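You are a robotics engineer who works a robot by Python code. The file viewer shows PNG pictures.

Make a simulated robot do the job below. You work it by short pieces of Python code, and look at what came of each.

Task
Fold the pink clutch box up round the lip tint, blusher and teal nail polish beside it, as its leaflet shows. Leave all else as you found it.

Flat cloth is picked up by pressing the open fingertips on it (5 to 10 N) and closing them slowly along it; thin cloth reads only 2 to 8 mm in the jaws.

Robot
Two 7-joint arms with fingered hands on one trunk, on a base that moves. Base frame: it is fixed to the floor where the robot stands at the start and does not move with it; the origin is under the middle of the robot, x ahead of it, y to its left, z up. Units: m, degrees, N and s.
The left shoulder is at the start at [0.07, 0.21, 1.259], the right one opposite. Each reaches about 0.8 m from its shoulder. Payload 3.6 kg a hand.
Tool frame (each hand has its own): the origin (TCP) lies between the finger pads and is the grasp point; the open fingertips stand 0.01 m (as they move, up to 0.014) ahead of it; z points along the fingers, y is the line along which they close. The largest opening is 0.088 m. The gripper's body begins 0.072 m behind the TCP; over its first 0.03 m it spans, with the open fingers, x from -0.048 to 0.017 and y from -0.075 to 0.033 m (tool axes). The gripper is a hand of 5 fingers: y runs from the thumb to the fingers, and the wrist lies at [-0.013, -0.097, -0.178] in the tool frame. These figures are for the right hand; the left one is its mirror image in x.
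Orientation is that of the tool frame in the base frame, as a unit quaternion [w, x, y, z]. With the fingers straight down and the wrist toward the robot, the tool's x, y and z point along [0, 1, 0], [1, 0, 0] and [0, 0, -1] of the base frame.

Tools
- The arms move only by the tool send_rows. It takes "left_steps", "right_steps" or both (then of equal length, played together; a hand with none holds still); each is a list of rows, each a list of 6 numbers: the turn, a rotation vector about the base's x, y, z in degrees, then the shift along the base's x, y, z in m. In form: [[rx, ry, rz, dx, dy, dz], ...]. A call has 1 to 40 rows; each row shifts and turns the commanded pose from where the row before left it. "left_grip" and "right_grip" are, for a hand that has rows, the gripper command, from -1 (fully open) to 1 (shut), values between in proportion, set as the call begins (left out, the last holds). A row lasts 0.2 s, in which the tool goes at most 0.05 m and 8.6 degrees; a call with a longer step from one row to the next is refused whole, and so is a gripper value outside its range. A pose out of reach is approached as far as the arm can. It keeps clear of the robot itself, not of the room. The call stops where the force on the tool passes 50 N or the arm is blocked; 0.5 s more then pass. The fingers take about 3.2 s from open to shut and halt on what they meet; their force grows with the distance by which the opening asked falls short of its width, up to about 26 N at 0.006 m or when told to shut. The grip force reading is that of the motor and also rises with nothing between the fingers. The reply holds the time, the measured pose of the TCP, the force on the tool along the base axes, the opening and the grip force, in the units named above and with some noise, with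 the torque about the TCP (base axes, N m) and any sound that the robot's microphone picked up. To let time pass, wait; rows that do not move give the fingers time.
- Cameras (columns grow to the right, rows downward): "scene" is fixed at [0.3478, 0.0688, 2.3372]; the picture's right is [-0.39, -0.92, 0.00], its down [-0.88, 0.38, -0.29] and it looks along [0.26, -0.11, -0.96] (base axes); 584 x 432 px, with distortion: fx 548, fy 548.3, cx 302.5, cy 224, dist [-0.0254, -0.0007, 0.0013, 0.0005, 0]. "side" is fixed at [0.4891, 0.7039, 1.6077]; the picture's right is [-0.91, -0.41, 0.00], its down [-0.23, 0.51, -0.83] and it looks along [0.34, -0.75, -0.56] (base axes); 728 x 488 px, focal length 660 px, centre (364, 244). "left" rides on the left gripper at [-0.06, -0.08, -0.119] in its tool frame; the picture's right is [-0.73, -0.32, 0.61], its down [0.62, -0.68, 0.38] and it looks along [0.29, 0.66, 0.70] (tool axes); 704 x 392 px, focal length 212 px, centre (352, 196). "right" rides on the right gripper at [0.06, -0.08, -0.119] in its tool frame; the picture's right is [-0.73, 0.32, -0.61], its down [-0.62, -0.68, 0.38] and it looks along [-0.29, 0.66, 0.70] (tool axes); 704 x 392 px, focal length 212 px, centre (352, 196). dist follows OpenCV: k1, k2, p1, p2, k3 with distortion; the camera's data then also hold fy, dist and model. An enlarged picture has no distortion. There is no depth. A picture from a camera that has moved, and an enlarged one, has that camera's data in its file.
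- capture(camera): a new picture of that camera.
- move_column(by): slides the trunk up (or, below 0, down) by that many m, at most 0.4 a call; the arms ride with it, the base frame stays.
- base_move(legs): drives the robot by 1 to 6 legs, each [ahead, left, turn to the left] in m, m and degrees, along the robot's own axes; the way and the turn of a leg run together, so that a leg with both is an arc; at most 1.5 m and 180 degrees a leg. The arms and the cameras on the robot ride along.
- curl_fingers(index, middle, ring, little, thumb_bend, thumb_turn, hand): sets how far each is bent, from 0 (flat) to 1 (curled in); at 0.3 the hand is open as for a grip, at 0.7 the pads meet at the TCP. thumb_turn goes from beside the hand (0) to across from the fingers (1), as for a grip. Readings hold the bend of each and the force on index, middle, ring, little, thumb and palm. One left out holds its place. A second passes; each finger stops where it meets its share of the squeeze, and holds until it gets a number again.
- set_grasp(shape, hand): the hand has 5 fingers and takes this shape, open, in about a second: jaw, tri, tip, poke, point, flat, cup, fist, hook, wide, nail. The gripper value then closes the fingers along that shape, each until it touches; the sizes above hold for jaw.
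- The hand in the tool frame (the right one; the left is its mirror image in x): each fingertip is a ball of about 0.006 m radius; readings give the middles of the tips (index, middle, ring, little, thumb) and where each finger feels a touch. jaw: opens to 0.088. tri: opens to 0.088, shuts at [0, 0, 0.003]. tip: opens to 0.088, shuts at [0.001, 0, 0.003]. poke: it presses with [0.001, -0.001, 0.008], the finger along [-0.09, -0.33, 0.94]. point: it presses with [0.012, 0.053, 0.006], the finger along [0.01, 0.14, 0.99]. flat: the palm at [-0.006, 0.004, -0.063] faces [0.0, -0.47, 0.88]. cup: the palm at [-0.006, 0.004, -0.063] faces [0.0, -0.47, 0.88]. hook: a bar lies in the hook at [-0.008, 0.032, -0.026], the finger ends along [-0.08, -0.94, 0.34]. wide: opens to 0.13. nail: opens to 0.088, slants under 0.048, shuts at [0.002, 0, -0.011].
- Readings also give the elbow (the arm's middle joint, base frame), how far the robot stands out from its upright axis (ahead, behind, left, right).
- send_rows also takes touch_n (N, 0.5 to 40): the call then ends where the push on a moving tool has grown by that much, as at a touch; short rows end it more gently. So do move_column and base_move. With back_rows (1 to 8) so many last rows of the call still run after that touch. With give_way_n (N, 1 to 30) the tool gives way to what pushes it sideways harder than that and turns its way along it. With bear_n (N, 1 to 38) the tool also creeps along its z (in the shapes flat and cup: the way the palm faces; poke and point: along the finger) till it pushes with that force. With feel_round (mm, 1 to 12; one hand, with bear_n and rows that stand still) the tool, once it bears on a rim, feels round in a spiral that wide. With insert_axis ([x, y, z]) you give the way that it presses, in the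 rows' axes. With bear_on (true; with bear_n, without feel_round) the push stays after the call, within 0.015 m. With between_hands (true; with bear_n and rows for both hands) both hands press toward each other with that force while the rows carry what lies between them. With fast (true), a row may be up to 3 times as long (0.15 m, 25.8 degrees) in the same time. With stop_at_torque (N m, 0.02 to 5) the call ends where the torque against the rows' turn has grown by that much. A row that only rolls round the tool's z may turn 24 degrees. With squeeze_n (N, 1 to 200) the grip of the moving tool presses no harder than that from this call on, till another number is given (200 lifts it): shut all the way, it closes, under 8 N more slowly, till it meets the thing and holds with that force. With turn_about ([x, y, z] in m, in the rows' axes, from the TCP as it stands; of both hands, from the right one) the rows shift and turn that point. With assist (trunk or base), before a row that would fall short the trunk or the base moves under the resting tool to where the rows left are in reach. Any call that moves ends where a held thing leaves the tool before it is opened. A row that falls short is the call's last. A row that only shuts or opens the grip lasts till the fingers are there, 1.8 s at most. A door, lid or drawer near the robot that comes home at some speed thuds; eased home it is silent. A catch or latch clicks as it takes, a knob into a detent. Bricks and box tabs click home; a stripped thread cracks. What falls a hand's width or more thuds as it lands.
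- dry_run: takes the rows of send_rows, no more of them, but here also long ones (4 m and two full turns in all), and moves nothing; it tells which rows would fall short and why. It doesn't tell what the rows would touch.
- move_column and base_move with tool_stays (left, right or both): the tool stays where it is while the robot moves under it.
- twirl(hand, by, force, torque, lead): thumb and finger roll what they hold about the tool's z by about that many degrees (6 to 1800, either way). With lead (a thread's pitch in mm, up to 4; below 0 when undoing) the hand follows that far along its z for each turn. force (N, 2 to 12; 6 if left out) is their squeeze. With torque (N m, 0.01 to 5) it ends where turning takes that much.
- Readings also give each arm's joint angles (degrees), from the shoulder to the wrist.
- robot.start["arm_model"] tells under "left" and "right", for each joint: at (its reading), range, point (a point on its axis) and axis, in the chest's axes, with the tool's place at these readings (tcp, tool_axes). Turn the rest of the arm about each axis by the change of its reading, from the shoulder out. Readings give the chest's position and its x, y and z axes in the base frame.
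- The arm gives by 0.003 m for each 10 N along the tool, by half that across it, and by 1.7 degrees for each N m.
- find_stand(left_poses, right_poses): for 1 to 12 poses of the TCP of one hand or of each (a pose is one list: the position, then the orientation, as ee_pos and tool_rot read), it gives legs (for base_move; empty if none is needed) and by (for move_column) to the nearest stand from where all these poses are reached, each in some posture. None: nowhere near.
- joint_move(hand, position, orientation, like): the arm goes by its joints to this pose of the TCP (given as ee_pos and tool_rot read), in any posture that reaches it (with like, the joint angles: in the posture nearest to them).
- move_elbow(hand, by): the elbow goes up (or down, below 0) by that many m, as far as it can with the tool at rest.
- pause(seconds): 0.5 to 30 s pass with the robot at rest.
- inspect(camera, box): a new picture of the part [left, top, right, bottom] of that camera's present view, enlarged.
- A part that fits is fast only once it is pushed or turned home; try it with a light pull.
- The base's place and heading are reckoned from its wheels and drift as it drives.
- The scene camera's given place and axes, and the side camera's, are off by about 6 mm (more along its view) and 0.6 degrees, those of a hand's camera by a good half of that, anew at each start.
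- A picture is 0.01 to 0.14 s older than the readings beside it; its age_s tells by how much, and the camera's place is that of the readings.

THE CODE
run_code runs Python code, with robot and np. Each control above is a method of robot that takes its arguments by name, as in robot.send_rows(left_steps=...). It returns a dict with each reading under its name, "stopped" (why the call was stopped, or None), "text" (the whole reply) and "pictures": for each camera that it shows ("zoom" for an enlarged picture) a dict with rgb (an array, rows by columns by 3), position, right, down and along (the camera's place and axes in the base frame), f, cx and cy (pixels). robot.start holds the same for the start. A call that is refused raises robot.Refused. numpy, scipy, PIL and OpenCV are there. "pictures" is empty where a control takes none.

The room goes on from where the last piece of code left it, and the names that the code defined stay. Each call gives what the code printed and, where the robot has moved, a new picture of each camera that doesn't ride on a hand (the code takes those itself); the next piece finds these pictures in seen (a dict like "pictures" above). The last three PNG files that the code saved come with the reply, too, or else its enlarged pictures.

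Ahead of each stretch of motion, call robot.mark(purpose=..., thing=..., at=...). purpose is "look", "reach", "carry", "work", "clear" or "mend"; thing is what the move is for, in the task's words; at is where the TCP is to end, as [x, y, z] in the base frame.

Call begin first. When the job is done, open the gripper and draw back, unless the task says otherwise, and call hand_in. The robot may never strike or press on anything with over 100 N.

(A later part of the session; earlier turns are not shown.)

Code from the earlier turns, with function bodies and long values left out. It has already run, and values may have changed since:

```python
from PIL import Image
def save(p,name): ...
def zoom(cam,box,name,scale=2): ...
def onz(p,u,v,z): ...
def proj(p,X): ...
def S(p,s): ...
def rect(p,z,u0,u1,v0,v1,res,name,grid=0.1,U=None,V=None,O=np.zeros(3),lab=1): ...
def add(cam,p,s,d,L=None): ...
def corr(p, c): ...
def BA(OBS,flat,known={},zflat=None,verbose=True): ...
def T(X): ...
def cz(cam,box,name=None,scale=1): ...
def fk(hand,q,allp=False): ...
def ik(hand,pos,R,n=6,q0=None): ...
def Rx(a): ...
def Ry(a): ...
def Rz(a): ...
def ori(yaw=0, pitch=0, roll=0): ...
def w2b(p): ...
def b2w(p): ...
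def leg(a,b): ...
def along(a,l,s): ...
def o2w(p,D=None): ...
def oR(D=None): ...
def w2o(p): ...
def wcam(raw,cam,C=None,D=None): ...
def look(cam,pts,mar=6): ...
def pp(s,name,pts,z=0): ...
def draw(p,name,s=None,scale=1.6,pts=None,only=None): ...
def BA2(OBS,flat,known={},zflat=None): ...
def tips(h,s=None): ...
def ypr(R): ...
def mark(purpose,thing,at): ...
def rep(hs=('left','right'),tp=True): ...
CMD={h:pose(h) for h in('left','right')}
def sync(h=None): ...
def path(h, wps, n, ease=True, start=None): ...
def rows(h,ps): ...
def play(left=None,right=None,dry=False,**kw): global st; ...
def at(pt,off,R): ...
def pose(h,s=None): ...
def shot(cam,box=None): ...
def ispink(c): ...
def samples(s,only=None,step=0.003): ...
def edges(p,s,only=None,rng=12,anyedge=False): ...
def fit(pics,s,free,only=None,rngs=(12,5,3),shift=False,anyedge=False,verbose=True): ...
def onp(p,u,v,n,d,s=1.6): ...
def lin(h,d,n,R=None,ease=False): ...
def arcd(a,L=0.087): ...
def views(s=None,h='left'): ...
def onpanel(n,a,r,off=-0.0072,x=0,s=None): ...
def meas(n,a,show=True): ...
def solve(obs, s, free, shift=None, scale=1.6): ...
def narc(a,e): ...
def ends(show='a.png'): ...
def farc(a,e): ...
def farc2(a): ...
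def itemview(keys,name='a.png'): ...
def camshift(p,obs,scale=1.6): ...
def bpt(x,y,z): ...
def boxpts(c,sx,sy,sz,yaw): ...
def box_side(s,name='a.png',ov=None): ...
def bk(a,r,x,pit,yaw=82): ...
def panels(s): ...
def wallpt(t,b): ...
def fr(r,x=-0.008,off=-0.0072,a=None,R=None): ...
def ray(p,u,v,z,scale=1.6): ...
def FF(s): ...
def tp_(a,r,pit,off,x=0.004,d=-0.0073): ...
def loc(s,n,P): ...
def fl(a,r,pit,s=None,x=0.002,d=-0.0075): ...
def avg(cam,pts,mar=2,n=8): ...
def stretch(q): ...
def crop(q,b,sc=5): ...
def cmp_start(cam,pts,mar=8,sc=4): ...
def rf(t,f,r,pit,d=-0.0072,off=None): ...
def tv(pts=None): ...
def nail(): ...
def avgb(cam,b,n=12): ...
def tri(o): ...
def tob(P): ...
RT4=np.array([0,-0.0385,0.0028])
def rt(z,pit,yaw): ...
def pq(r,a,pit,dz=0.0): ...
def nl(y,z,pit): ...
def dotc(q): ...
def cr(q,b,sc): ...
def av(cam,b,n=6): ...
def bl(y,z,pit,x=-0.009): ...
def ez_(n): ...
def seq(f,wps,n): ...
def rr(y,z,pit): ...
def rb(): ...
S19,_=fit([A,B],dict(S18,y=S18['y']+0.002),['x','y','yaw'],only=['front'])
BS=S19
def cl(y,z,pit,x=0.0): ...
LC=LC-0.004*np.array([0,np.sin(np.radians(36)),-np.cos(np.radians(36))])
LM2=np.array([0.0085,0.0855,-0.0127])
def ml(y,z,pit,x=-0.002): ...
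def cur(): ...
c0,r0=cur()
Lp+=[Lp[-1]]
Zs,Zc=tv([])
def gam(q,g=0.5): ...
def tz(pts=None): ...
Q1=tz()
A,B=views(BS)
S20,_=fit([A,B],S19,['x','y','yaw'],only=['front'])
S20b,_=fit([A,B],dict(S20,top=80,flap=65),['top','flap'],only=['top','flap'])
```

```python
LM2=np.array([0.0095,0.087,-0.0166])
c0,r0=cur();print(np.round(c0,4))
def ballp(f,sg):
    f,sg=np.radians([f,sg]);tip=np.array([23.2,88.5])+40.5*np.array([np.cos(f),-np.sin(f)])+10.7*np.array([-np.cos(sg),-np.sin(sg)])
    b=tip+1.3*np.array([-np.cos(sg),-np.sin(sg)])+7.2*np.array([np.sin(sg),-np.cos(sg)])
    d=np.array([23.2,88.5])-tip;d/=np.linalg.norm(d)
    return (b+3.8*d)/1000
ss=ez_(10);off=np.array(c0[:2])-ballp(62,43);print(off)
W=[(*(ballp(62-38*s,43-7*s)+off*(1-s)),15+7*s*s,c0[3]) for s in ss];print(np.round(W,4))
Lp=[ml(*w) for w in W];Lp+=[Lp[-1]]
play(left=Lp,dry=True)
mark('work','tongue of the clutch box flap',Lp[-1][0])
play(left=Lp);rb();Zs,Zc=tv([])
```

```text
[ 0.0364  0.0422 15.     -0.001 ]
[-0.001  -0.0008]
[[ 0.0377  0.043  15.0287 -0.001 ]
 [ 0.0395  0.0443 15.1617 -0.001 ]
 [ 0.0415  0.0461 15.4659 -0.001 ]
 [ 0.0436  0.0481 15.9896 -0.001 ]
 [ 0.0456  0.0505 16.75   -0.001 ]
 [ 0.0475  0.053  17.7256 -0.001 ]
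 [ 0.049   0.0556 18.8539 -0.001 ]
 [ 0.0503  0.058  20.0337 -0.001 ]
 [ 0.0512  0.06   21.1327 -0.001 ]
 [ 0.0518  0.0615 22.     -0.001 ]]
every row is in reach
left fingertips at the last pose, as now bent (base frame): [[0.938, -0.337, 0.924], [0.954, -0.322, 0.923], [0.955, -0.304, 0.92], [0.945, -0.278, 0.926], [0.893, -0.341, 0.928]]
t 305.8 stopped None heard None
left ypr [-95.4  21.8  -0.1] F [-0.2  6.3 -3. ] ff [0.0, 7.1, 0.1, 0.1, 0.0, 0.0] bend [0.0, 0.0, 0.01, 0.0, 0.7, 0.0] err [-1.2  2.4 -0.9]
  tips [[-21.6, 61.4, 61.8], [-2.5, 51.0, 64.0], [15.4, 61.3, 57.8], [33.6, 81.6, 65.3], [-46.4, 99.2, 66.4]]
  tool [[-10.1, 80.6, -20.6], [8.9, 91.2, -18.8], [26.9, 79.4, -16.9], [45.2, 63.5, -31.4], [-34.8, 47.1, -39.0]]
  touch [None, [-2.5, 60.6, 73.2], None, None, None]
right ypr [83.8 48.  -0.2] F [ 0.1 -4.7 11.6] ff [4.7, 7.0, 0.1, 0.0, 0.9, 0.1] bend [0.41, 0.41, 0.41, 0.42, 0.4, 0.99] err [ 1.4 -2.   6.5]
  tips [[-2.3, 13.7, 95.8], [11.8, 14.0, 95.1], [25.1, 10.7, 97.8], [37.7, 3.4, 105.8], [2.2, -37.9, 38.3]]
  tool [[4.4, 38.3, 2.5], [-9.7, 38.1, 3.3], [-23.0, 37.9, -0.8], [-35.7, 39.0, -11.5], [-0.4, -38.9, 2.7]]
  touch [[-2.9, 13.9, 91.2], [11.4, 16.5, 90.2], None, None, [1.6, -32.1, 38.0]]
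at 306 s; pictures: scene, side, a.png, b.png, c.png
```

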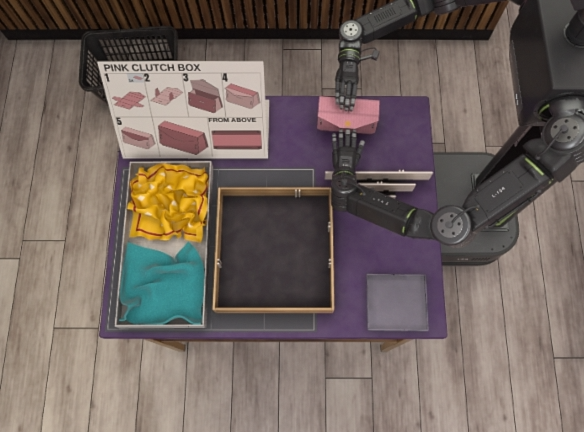

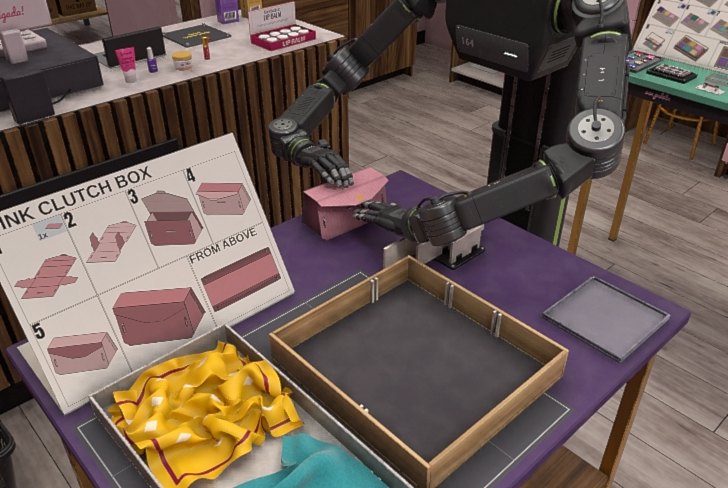

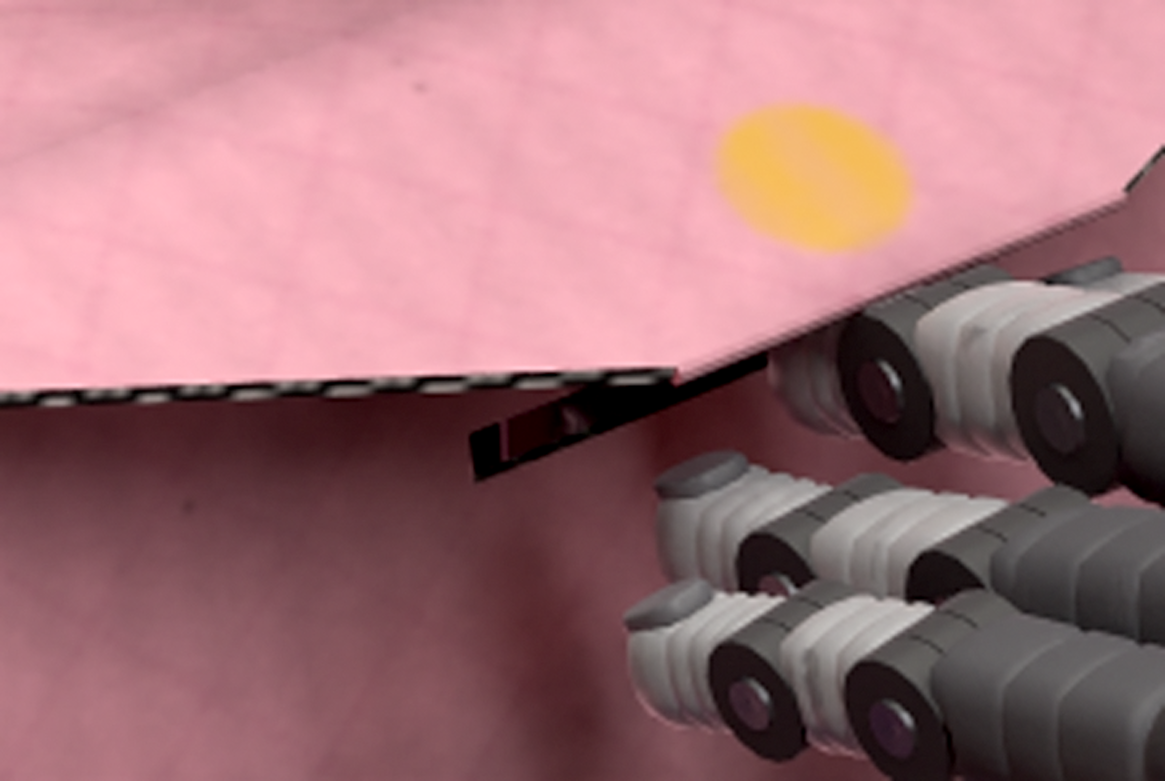

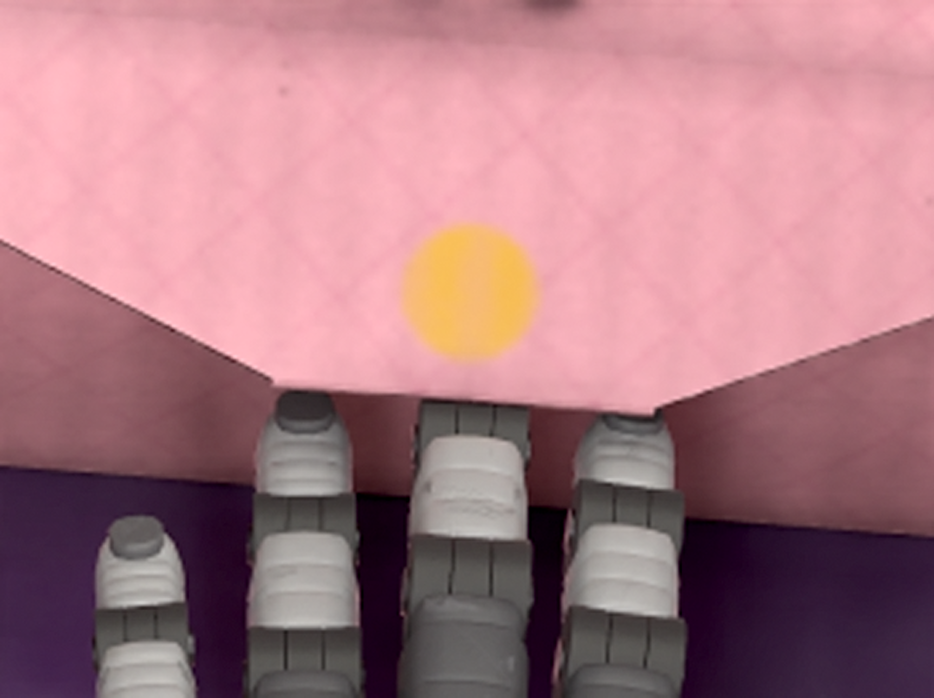

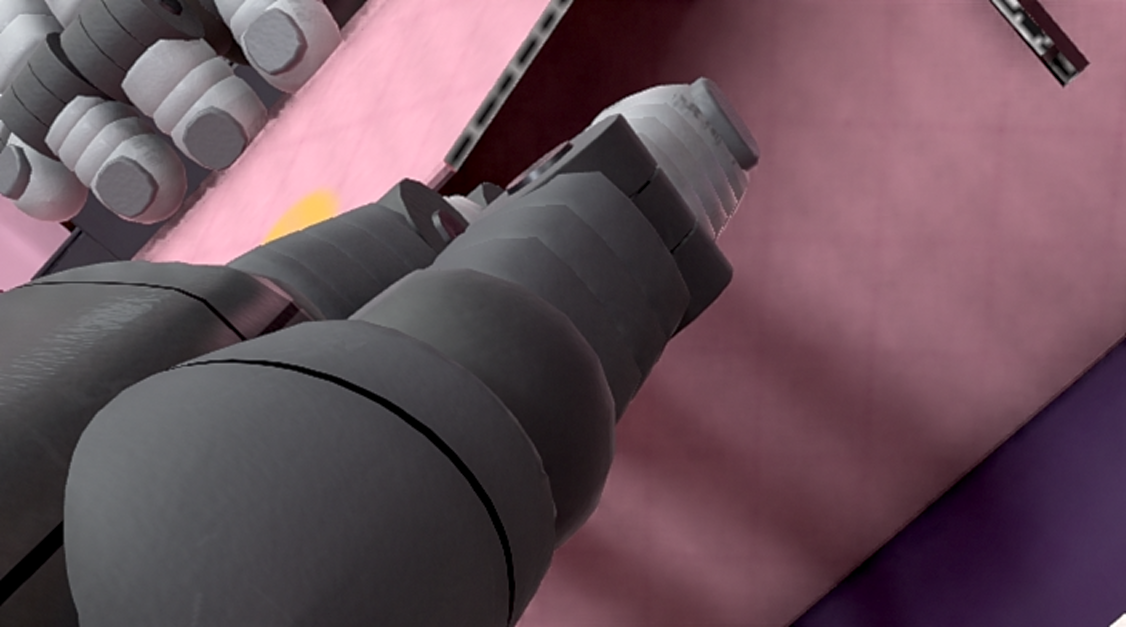

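```python
LM2=np.array([0.009,0.090,-0.0175])
c0,r0=cur();print(np.round(c0,4))
Lp=seq(ml,[c0,(0.061,0.061,19,0.001),(0.071,0.067,16,0.012)],7);Lp+=[Lp[-1]]
mark('reach','flap of the clutch box',Lp[-1][0])
play(left=Lp);rb();Zs,Zc=tv([])
def lz(pts=None):
    Q=avg('left',[bpt(-0.03,0.055,0.066),bpt(-0.03,0.03,0.042),bpt(0.0,0.05,0.06),bpt(0,0.03,0.045)],n=12);draw(gam(Q,0.6),'c.png',pts=pts);return Q
Ql=lz()
```

```text
[ 0.0493  0.0635 22.     -0.0015]
t 309.2 stopped None heard None
left ypr [-95.5  16.   -0.1] F [1.  0.2 0.9] ff [0.0, 0.0, 0.1, 0.1, 0.0, 0.0] bend [0.0, 0.0, 0.02, 0.0, 0.7, 0.0] err [-1.   0.8 -0.6]
  tips [[-8.1, 81.7, 66.8], [10.6, 72.3, 65.4], [28.8, 83.0, 62.0], [47.2, 101.2, 72.4], [-32.8, 118.9, 75.2]]
  tool [[-10.1, 80.6, -20.6], [8.6, 89.3, -16.7], [26.8, 78.1, -16.4], [45.2, 63.5, -31.4], [-34.8, 47.1, -39.0]]
  touch []
right ypr [83.9 47.9 -0.3] F [-0.1 -2.2 10.7] ff [5.4, 5.8, 0.1, 0.0, 0.2, 0.1] bend [0.4, 0.41, 0.41, 0.42, 0.42, 0.99] err [ 0.4 -1.7  5.5]
  tips [[-4.3, 15.0, 94.0], [10.8, 14.4, 94.1], [24.1, 11.1, 96.8], [36.7, 3.8, 104.9], [1.2, -37.6, 38.1]]
  tool [[5.4, 38.4, 3.7], [-9.7, 38.1, 3.3], [-23.0, 37.9, -0.8], [-35.7, 39.0, -11.5], [-0.3, -38.3, 2.2]]
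  touch [[-4.4, 14.0, 90.8], [11.5, 16.2, 90.8], None, None, None]
at 309 s; pictures: scene, side, a.png, b.png, c.png
```

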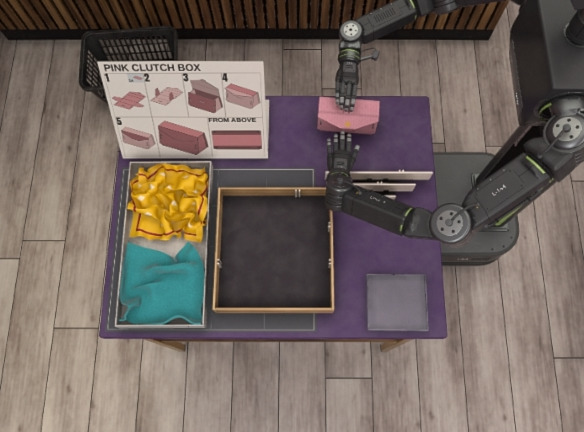

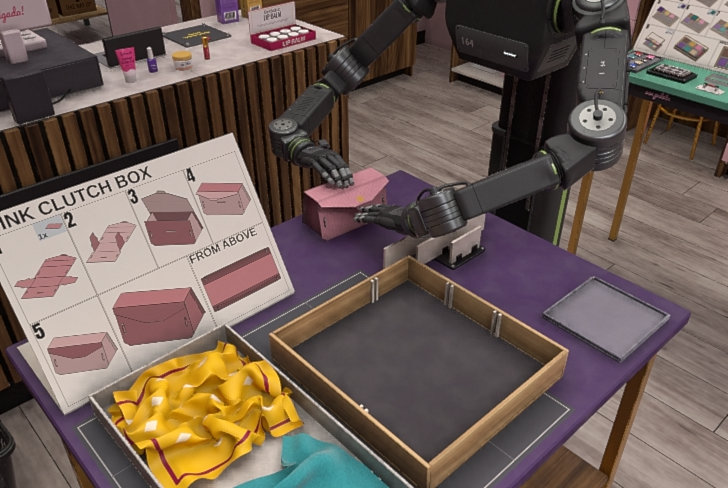

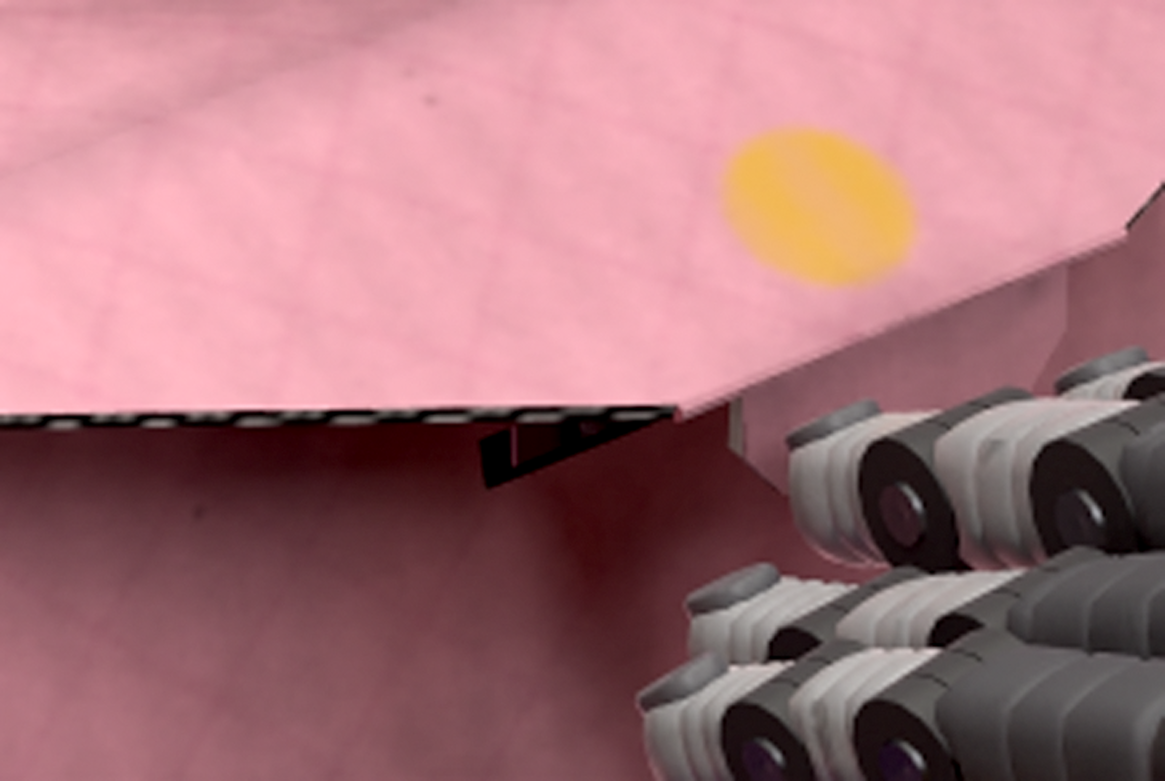

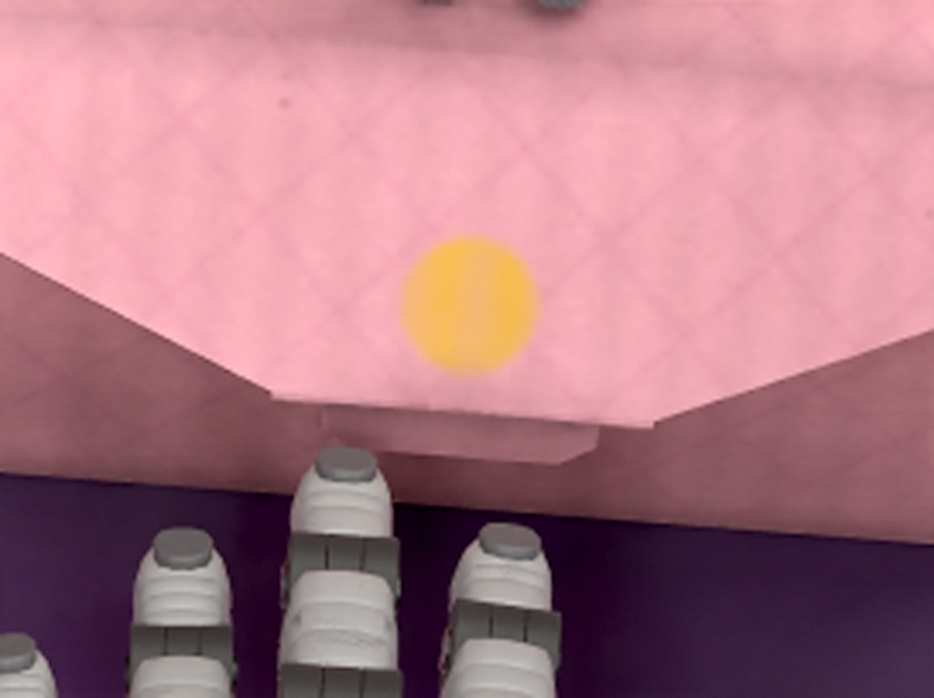

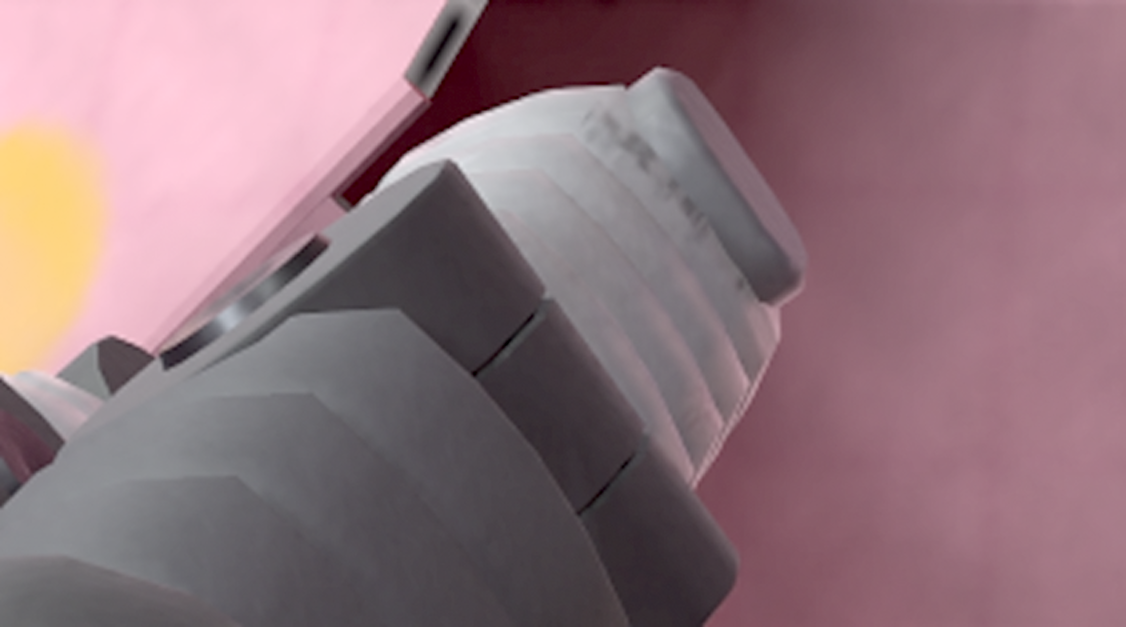

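```python
A,B=views(BS)
S21,_=fit([A,B],S20,['x','y','yaw'],only=['front']);BS=S21
S21b,_=fit([A,B],dict(S21,top=80,flap=25),['top','flap'],only=['top','flap'])
for nm,(u1,v1),(u2,v2) in [('flap far',(678,412),(271,397)),('flap near',(1127,232),(654,424)),('root far',(742,398),(321,405)),('root near',(1067,265),(599,425)),('shoulder near',(1066,338),(597,446)),('shoulder far',(745,458),(321,427))]:
    print(nm,np.round(tob(tri([(Zs,u1,v1),(Zc,u2,v2)]))*1000,1))
def onx(p,u,v,x):
    o=tob(p['position']);d=tob(ray(p,u,v,0))-o;return np.round((o+d*(x-o[0])/d[0])*1000,1)
def ony(p,u,v):
    o=tob(p['position']);d=tob(ray(p,u,v,0))-o;n=np.array([0,1,0.176]);t=(0.0295+0.0495*0.176-o@n)/(d@n);return np.round((o+d*t)*1000,1)
print('slot',ony(Zs,479,441),ony(Zs,487,490),onx(Zs,479,441,0.0175),onx(Zs,487,490,0.0175))
print('side edge',onx(Zs,742,398,0.016),onx(Zs,745,458,0.016),onx(Zs,729,403,0.016),onx(Zs,731,450,0.016))
o=tob(Zc['position']);
for u,v in[(558,464),(560,421),(560,72)]:
    d=tob(ray(Zc,u,v,0))-o;print([np.round((o+d*(z-o[2])/d[2])*1000,1) for z in(0.061,0.072,0.0895)])
draw(Zs,'a.png',dict(S21b,tongue=62),only=['flap','tongue','front']);draw(Zc,'b.png',dict(S21b,tongue=62),only=['flap','tongue','front'])
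rb()
```

```text
n [48, 80] med 0.36 {'x': 0.015, 'y': -0.0058, 'yaw': -5.9535} shift []
n [53, 38] med 0.91 {'top': 81.1079, 'flap': 27.3078} shift []
flap far [21.6 61.9 71. ]
flap near [-22.8  61.6  71.1]
root far [15.7 62.1 70.2]
root near [-16.5  62.   70.6]
shoulder near [-17.   61.2  63.4]
shoulder far [15.3 62.  64.6]
slot [17.1 29.3 50.9] [16.9 30.  46.6] [17.5 29.8 51.3] [17.5 30.8 47.3]
side edge [16.  62.5 70.5] [16.  62.9 65.2] [16.  60.8 69.3] [16.  61.1 65.1]
[array([-12.6,  62.5,  61. ]), array([-12. ,  68.1,  72. ]), array([-11. ,  77. ,  89.5])]
[array([-12.5,  57. ,  61. ]), array([-11.9,  62.6,  72. ]), array([-10.9,  71.6,  89.5])]
[array([-9.7, 11.8, 61. ]), array([-9.1, 17.7, 72. ]), array([-8.2, 27.3, 89.5])]
t 309.2 stopped None heard None
left ypr [-95.5  16.   -0.1] F [1.  0.2 0.9] ff [0.0, 0.0, 0.1, 0.1, 0.0, 0.0] bend [0.0, 0.0, 0.02, 0.0, 0.7, 0.0] err [-1.   0.8 -0.6]
  tips [[-8.8, 82.4, 66.8], [10.0, 73.1, 65.4], [28.1, 83.9, 62.0], [46.4, 102.2, 72.4], [-33.7, 119.4, 75.2]]
  tool [[-10.1, 80.6, -20.6], [8.6, 89.3, -16.7], [26.8, 78.1, -16.4], [45.2, 63.5, -31.4], [-34.8, 47.1, -39.0]]
  touch []
right ypr [83.9 47.9 -0.3] F [-0.1 -2.2 10.7] ff [5.4, 5.8, 0.1, 0.0, 0.2, 0.1] bend [0.4, 0.41, 0.41, 0.42, 0.42, 0.99] err [ 0.5 -1.7  5.5]
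  tips [[-4.5, 15.7, 94.0], [10.6, 15.2, 94.1], [23.8, 12.0, 96.8], [36.5, 4.7, 104.9], [1.3, -36.8, 38.1]]
  tool [[5.4, 38.4, 3.7], [-9.7, 38.1, 3.3], [-23.0, 37.9, -0.8], [-35.7, 39.0, -11.5], [-0.3, -38.3, 2.2]]
  touch [[-4.6, 14.7, 90.8], [11.2, 17.0, 90.8], None, None, None]
at 309 s; pictures: a.png, b.png
```

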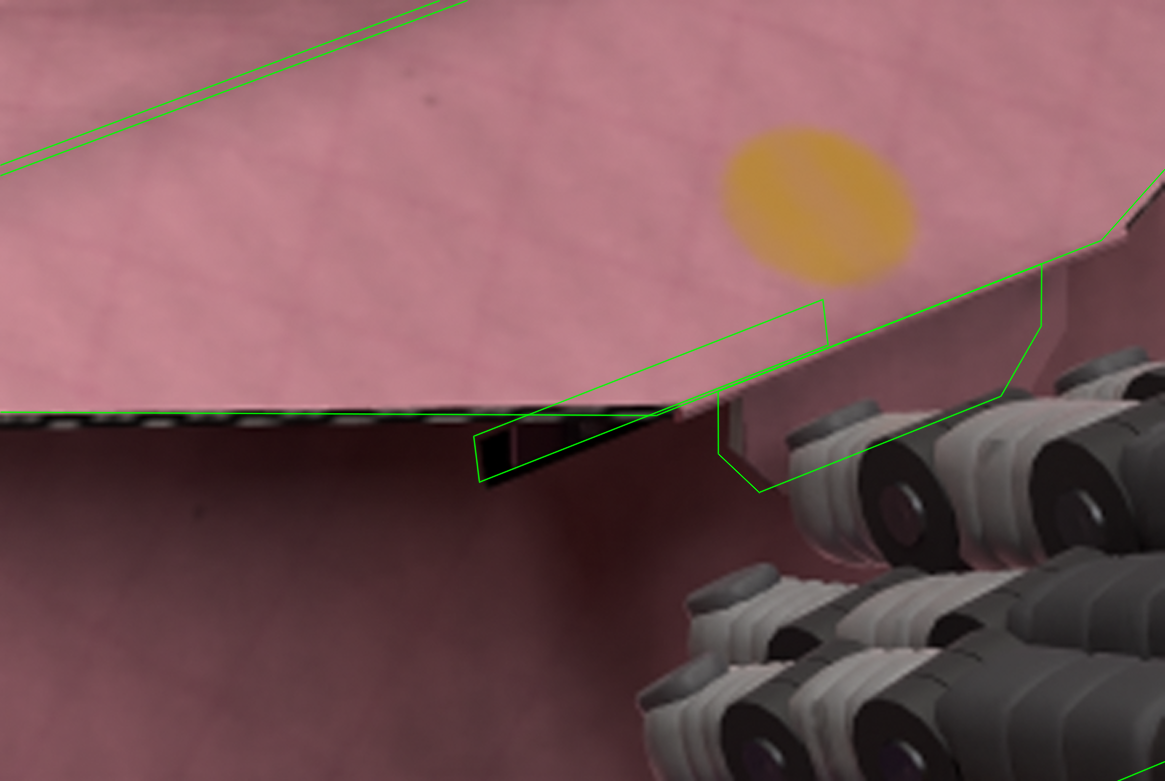

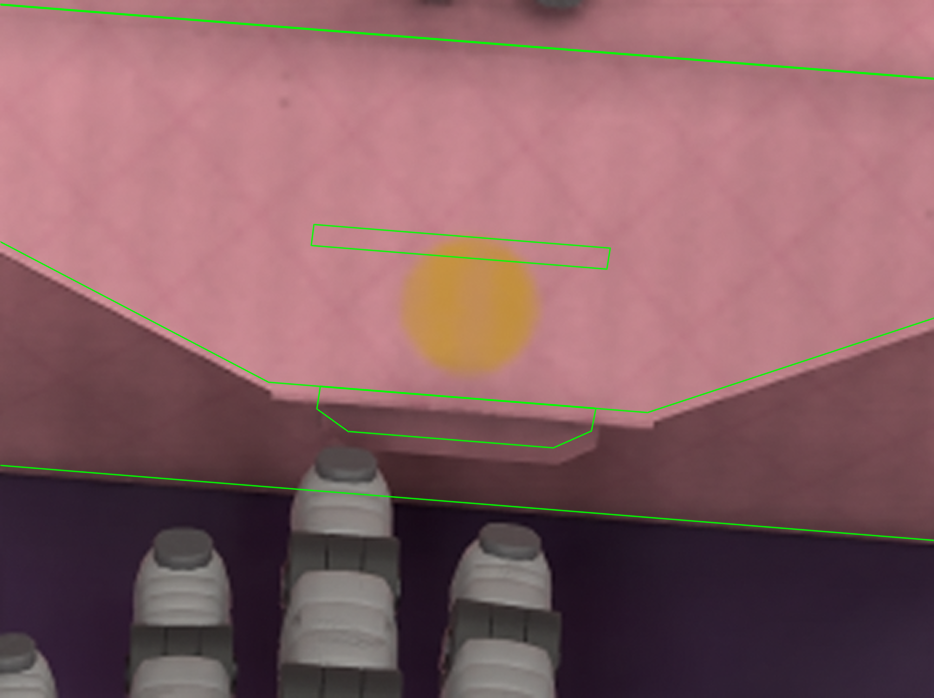

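```python
LM2=np.array([0.0087,0.0895,-0.0169])
c0,r0=cur();print(np.round(c0,4),np.round(r0,4))
Lp=seq(ml,[c0,(0.078,0.084,16,0.006),(0.074,0.0995,16,0.001)],8);Lp+=[Lp[-1]]
Rp=seq(rr,[r0,(-0.0356,0.040,47.5),(-0.0346,0.050,50.3)],8);Rp+=[Rp[-1]]
mark('reach','flap of the clutch box',Lp[-1][0])
play(left=Lp,right=Rp);rb()
def tv2(z0=0.045,z1=0.108,y1=0.07,pts=None):
    P=[bpt(x,y,z) for x in(-0.03,0.03) for y in(0.025,y1) for z in(z0,z1)]
    Z1=avg('side',P,n=6);draw(gam(Z1,0.8),'a.png',pts=pts);Z2=avg('scene',P,n=6);draw(gam(Z2,0.8),'b.png',pts=pts);Z3=avg('left',P,n=4);draw(gam(Z3,0.7),'c.png');return Z1,Z2,Z3
Zs,Zc,Zl=tv2()
```

```text
[ 0.0721  0.0663 16.      0.0111] [-0.0352  0.0325 47.    ]
t 311.4 stopped None heard None
left ypr [-95.5  16.   -0.1] F [ 0.3  0.1 -0.3] ff [0.0, 0.0, 0.1, 0.0, 0.1, 0.1] bend [0.0, 0.0, 0.01, 0.0, 0.7, 0.0] err [0.8 0.8 0.5]
  tips [[-17.1, 84.2, 101.1], [1.7, 74.9, 99.7], [20.3, 83.9, 97.3], [38.1, 104.0, 106.7], [-42.0, 121.3, 109.5]]
  tool [[-10.1, 80.6, -20.6], [8.6, 89.3, -16.7], [27.3, 80.2, -16.9], [45.2, 63.5, -31.4], [-34.8, 47.1, -39.0]]
  touch []
right ypr [83.8 50.1  0.2] F [-0.8 -0.1  1. ] ff [0.4, 0.3, 0.0, 0.1, 0.0, 0.0] bend [0.41, 0.41, 0.41, 0.42, 0.4, 0.99] err [0.  0.1 0.4]
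  tips [[-4.8, 14.2, 109.3], [10.3, 14.8, 108.9], [23.6, 11.5, 111.3], [36.3, 3.9, 119.0], [0.1, -35.6, 49.5]]
  tool [[5.4, 37.9, 2.6], [-9.7, 38.1, 3.3], [-23.0, 37.9, -0.8], [-35.7, 39.0, -11.5], [0.2, -39.9, 2.7]]
  touch [[-4.3, 16.3, 103.8], None, None, None, None]
at 312 s; pictures: scene, side, a.png, b.png, c.png
```

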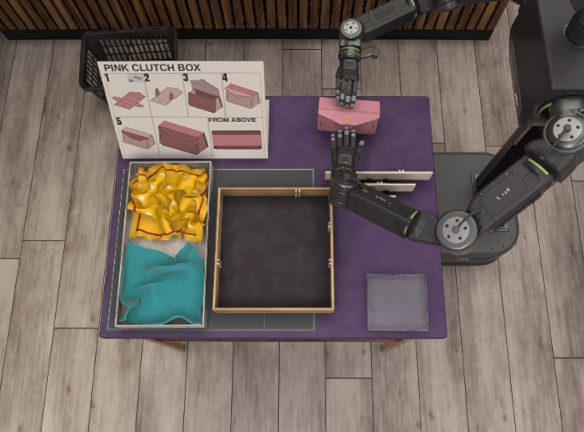

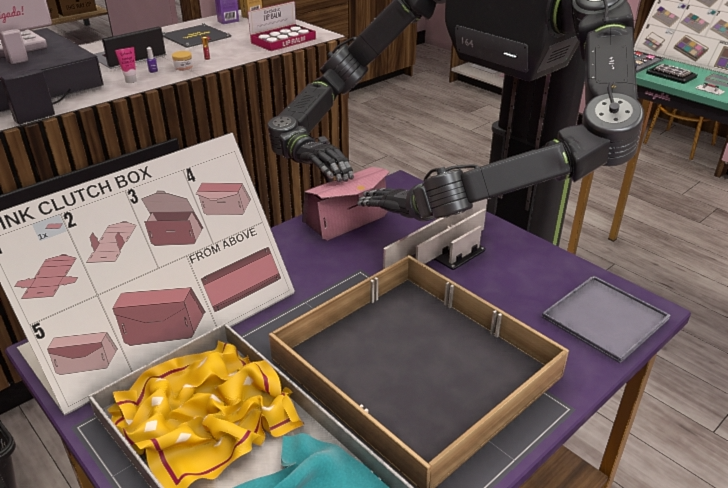

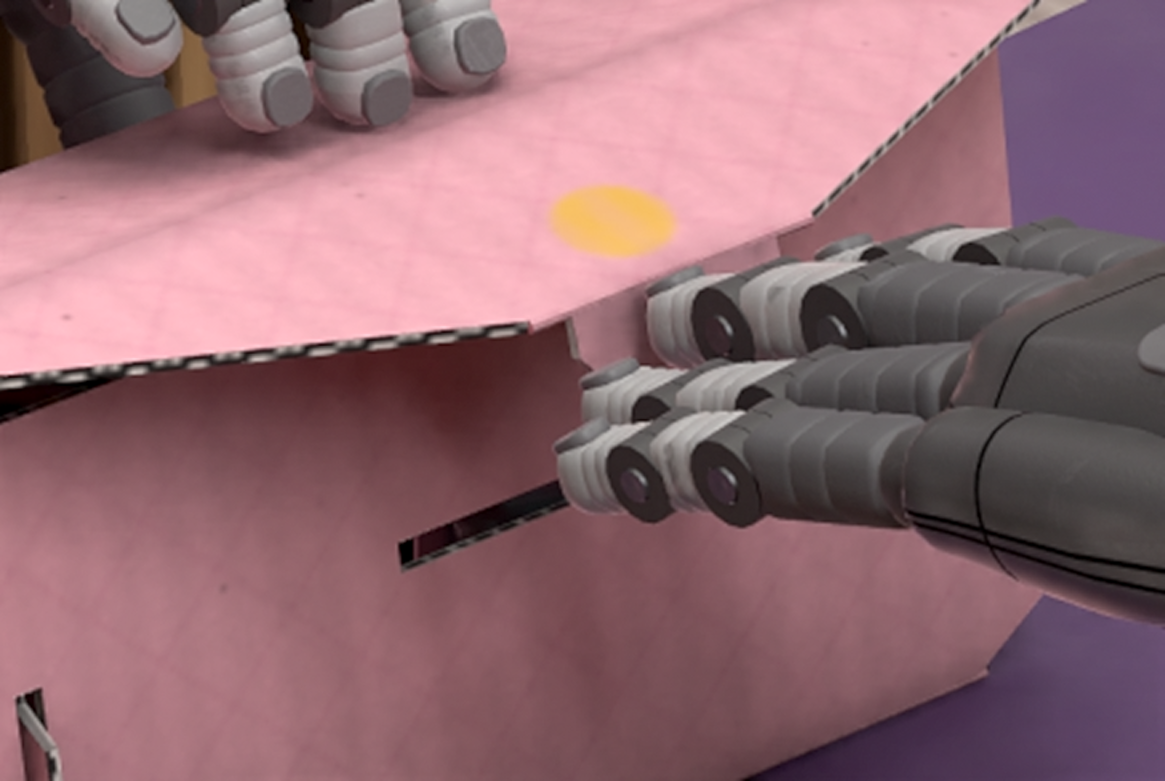

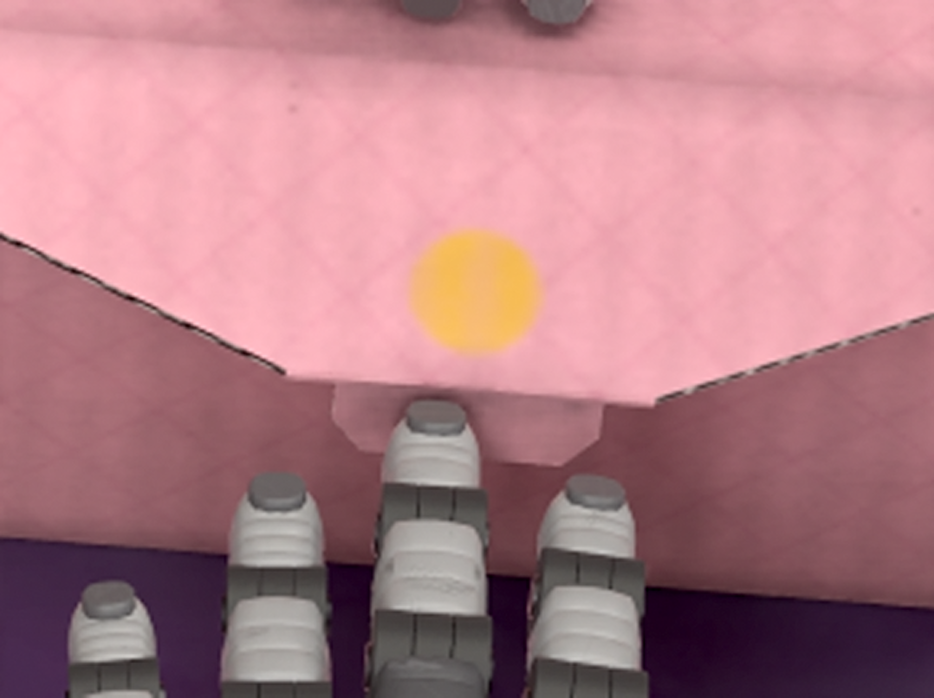

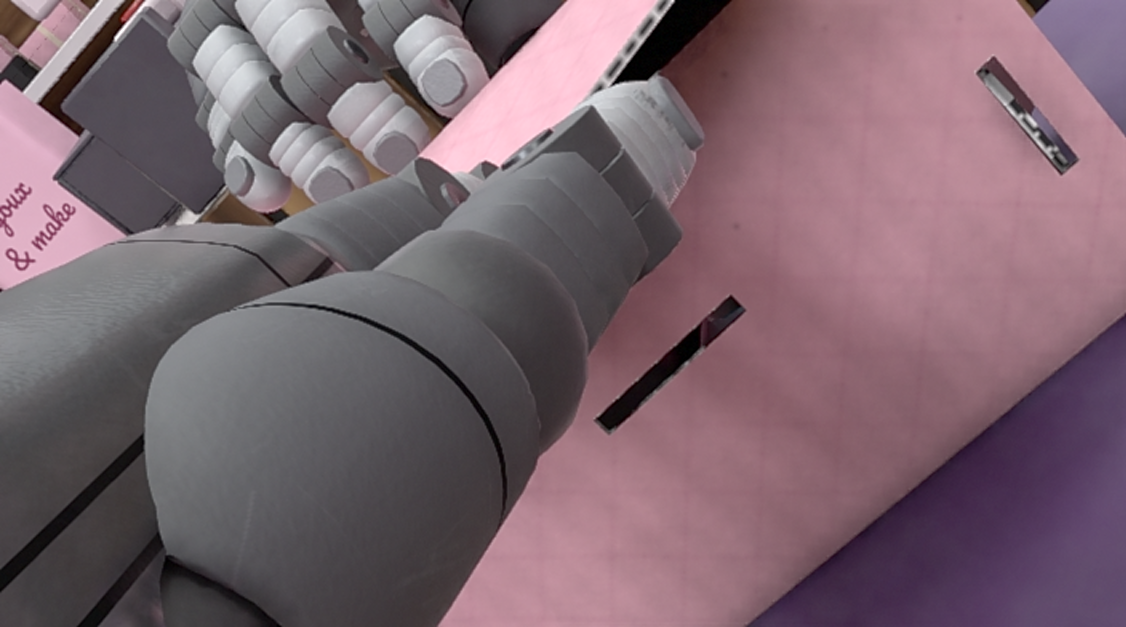

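```python
for nm,(u1,v1),(u2,v2) in [('flap far',(531,327),(286,375)),('flap near',(813,219),(656,404)),('nail ctr',(674,280),(436,417)),('ring nail',(610,374),(277,491))]:
    print(nm,np.round(tob(tri([(Zs,u1,v1),(Zc,u2,v2)]))*1000,1))
print(ony(Zs,398,544),ony(Zs,402,572),[ony(Zl,u,v) for u,v in[(595,421),(609,434),(733,296),(746,311)]])
Image.fromarray(crop(Zs,(520,220,800,400),6)).save('a.png')
Q=avg('left',[bpt(-0.02,0.03,0.053),bpt(0.02,0.03,0.046)],n=12);draw(gam(Q,0.45),'b.png')
Q=avg('side',[bpt(-0.02,0.03,0.053),bpt(0.02,0.03,0.046)],n=12);draw(gam(Q,0.45),'c.png')
```

```text
flap far [ 21.3  65.1 100.5]
flap near [-22.9  65.  100.5]
nail ctr [  3.3  70.5 103.4]
ring nail [ 21.4  80.9 101.3]
[16.  29.4 50.2] [15.9 30.1 46.3] [array([17.1, 29.1, 51.5]), array([17.1, 29.8, 47.9]), array([-18.2,  29.2,  51.5]), array([-18. ,  29.8,  47.8])]
at 312 s; pictures: a.png, b.png, c.png
```

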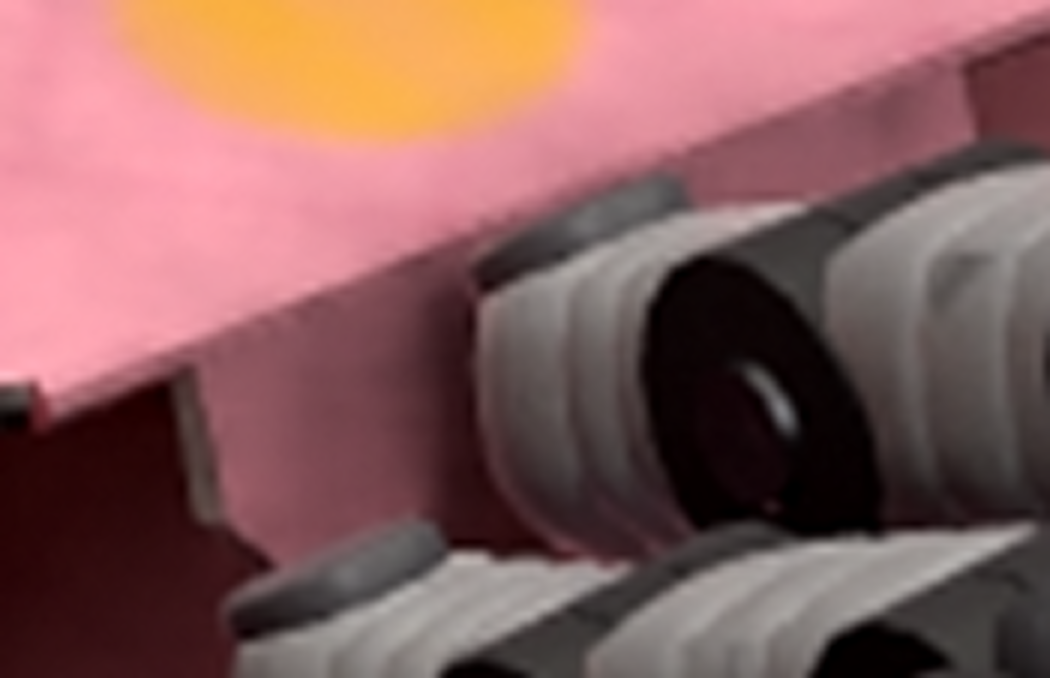

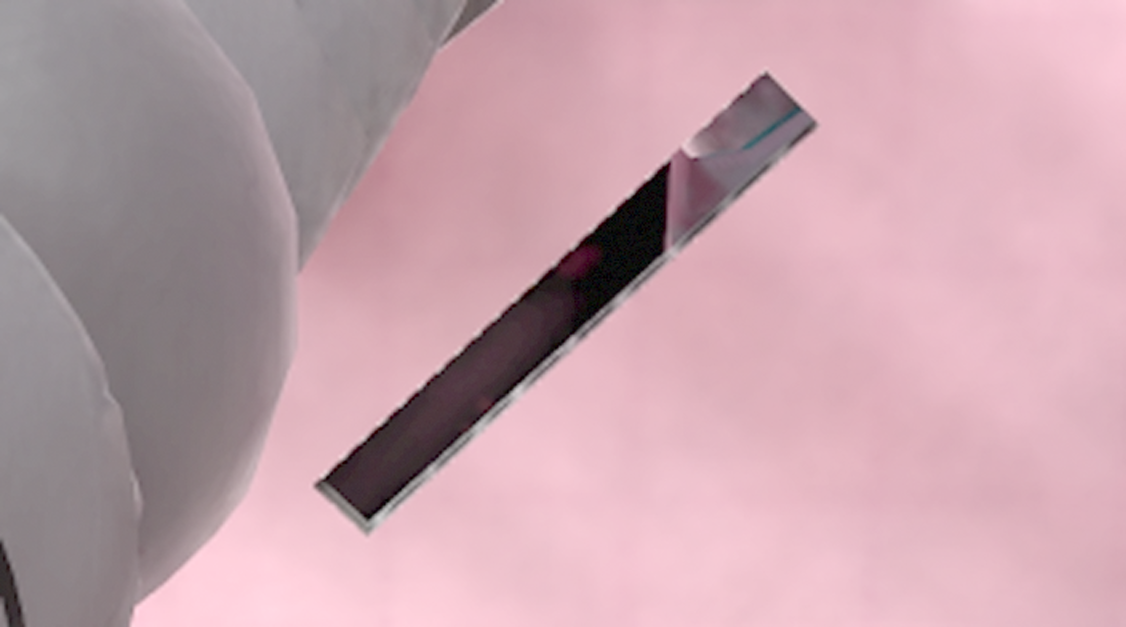

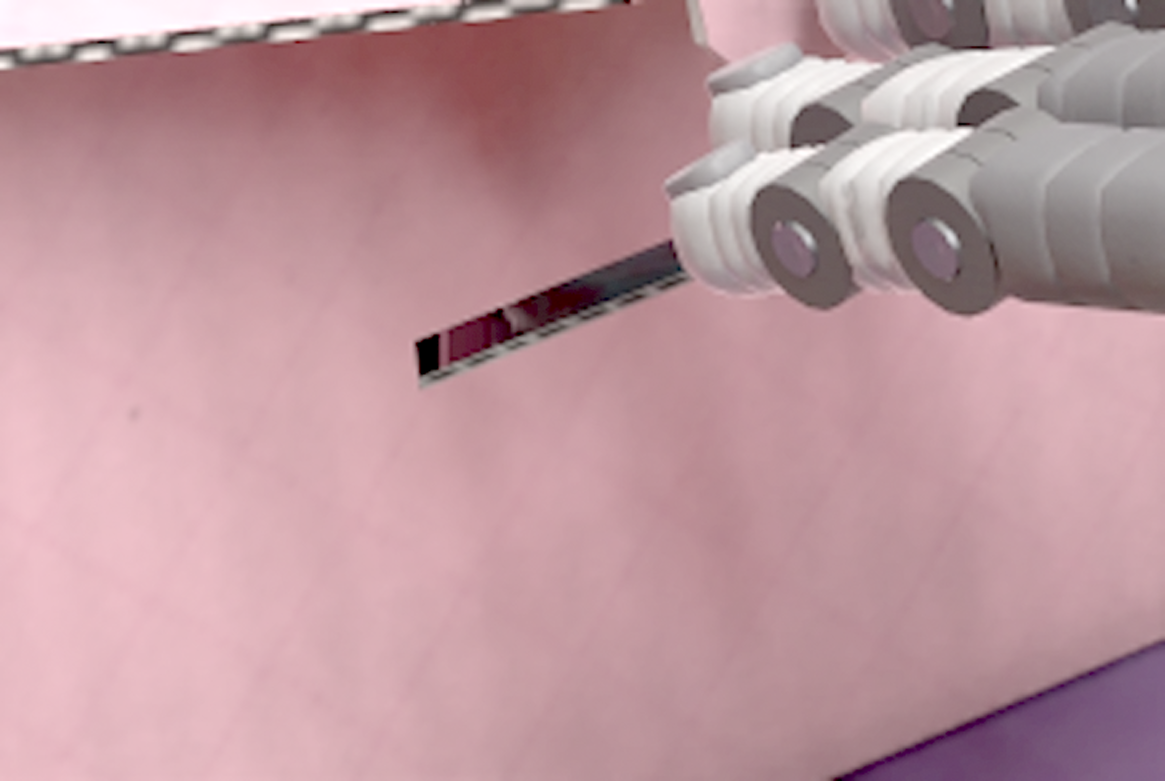

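```python
def corner(a,f):
    a,f=np.radians([a,f]);return np.array([-24,89.3])+50*np.array([np.cos(a),np.sin(a)])+42.3*np.array([np.cos(f),-np.sin(f)])
print(corner(20.3,8.5))
c0,r0=cur()
W=[(0.0725,0.1018,16,0.0005),(0.0700,0.1021,16,0.0)]
for s in np.linspace(0,1,13)[1:]:
    s2=0.6*s+0.4*(3*s*s-2*s**3)
    b=corner(20.3-3.8*min(1,1.5*s2),8.5+59*s2)+[5.6,2.05]-np.array([0.8+1.2*min(1,3*s2),0.4])
    W.append((b[0]/1000,b[1]/1000,16,0.0))
print(np.round(W,4))
Lp=[ml(*w) for w in W];Lp+=[Lp[-1]]
mark('work','flap of the clutch box',Lp[-1][0])
play(left=Lp);rb();Zs,Zc,Zl=tv2(0.043,0.075,0.05)
```

```text
[ 64.7298 100.3944]
[[ 0.0725  0.1018 16.      0.0005]
 [ 0.07    0.1021 16.      0.    ]
 [ 0.069   0.0993 16.      0.    ]
 [ 0.0681  0.0959 16.      0.    ]
 [ 0.0668  0.0921 16.      0.    ]
 [ 0.065   0.0881 16.      0.    ]
 [ 0.063   0.0839 16.      0.    ]
 [ 0.0606  0.0799 16.      0.    ]
 [ 0.0579  0.0762 16.      0.    ]
 [ 0.055   0.0729 16.      0.    ]
 [ 0.0518  0.0705 16.      0.    ]
 [ 0.0488  0.0686 16.      0.    ]
 [ 0.046   0.0671 16.      0.    ]
 [ 0.0437  0.0661 16.      0.    ]]
t 315.1 stopped None heard None
left ypr [-95.4  16.1  -0.3] F [-0.9  2.1 -0.4] ff [0.0, 3.8, 0.1, 0.0, 0.0, 0.1] bend [0.0, 0.0, 0.01, 0.0, 0.7, 0.0] err [-1.4  0.7  0.6]
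  tips [[-19.9, 54.0, 68.0], [-0.9, 44.3, 66.9], [16.4, 55.5, 64.0], [35.2, 73.9, 73.3], [-45.0, 91.0, 76.5]]
  tool [[-10.1, 80.6, -20.6], [8.8, 89.8, -16.9], [26.3, 78.4, -17.3], [45.2, 63.5, -31.4], [-34.8, 47.1, -39.0]]
  touch [None, [1.7, 38.2, 68.5], None, None, None]
right ypr [83.9 50.   0.1] F [-0.5 -3.6  0.1] ff [0.3, 0.1, 0.0, 0.0, 2.8, 0.1] bend [0.41, 0.41, 0.41, 0.42, 0.42, 0.99] err [ 0.8 -0.6 -0.7]
  tips [[-4.1, 13.7, 108.1], [11.0, 13.8, 107.5], [24.3, 11.0, 110.2], [37.0, 3.5, 117.9], [1.4, -36.9, 48.4]]
  tool [[5.4, 37.9, 2.6], [-9.7, 37.6, 3.1], [-23.0, 37.9, -0.8], [-35.7, 39.0, -11.5], [-0.3, -40.3, 2.3]]
  touch [None, None, None, None, [0.7, -31.6, 49.2]]
at 315 s; pictures: scene, side, a.png, b.png, c.png
```

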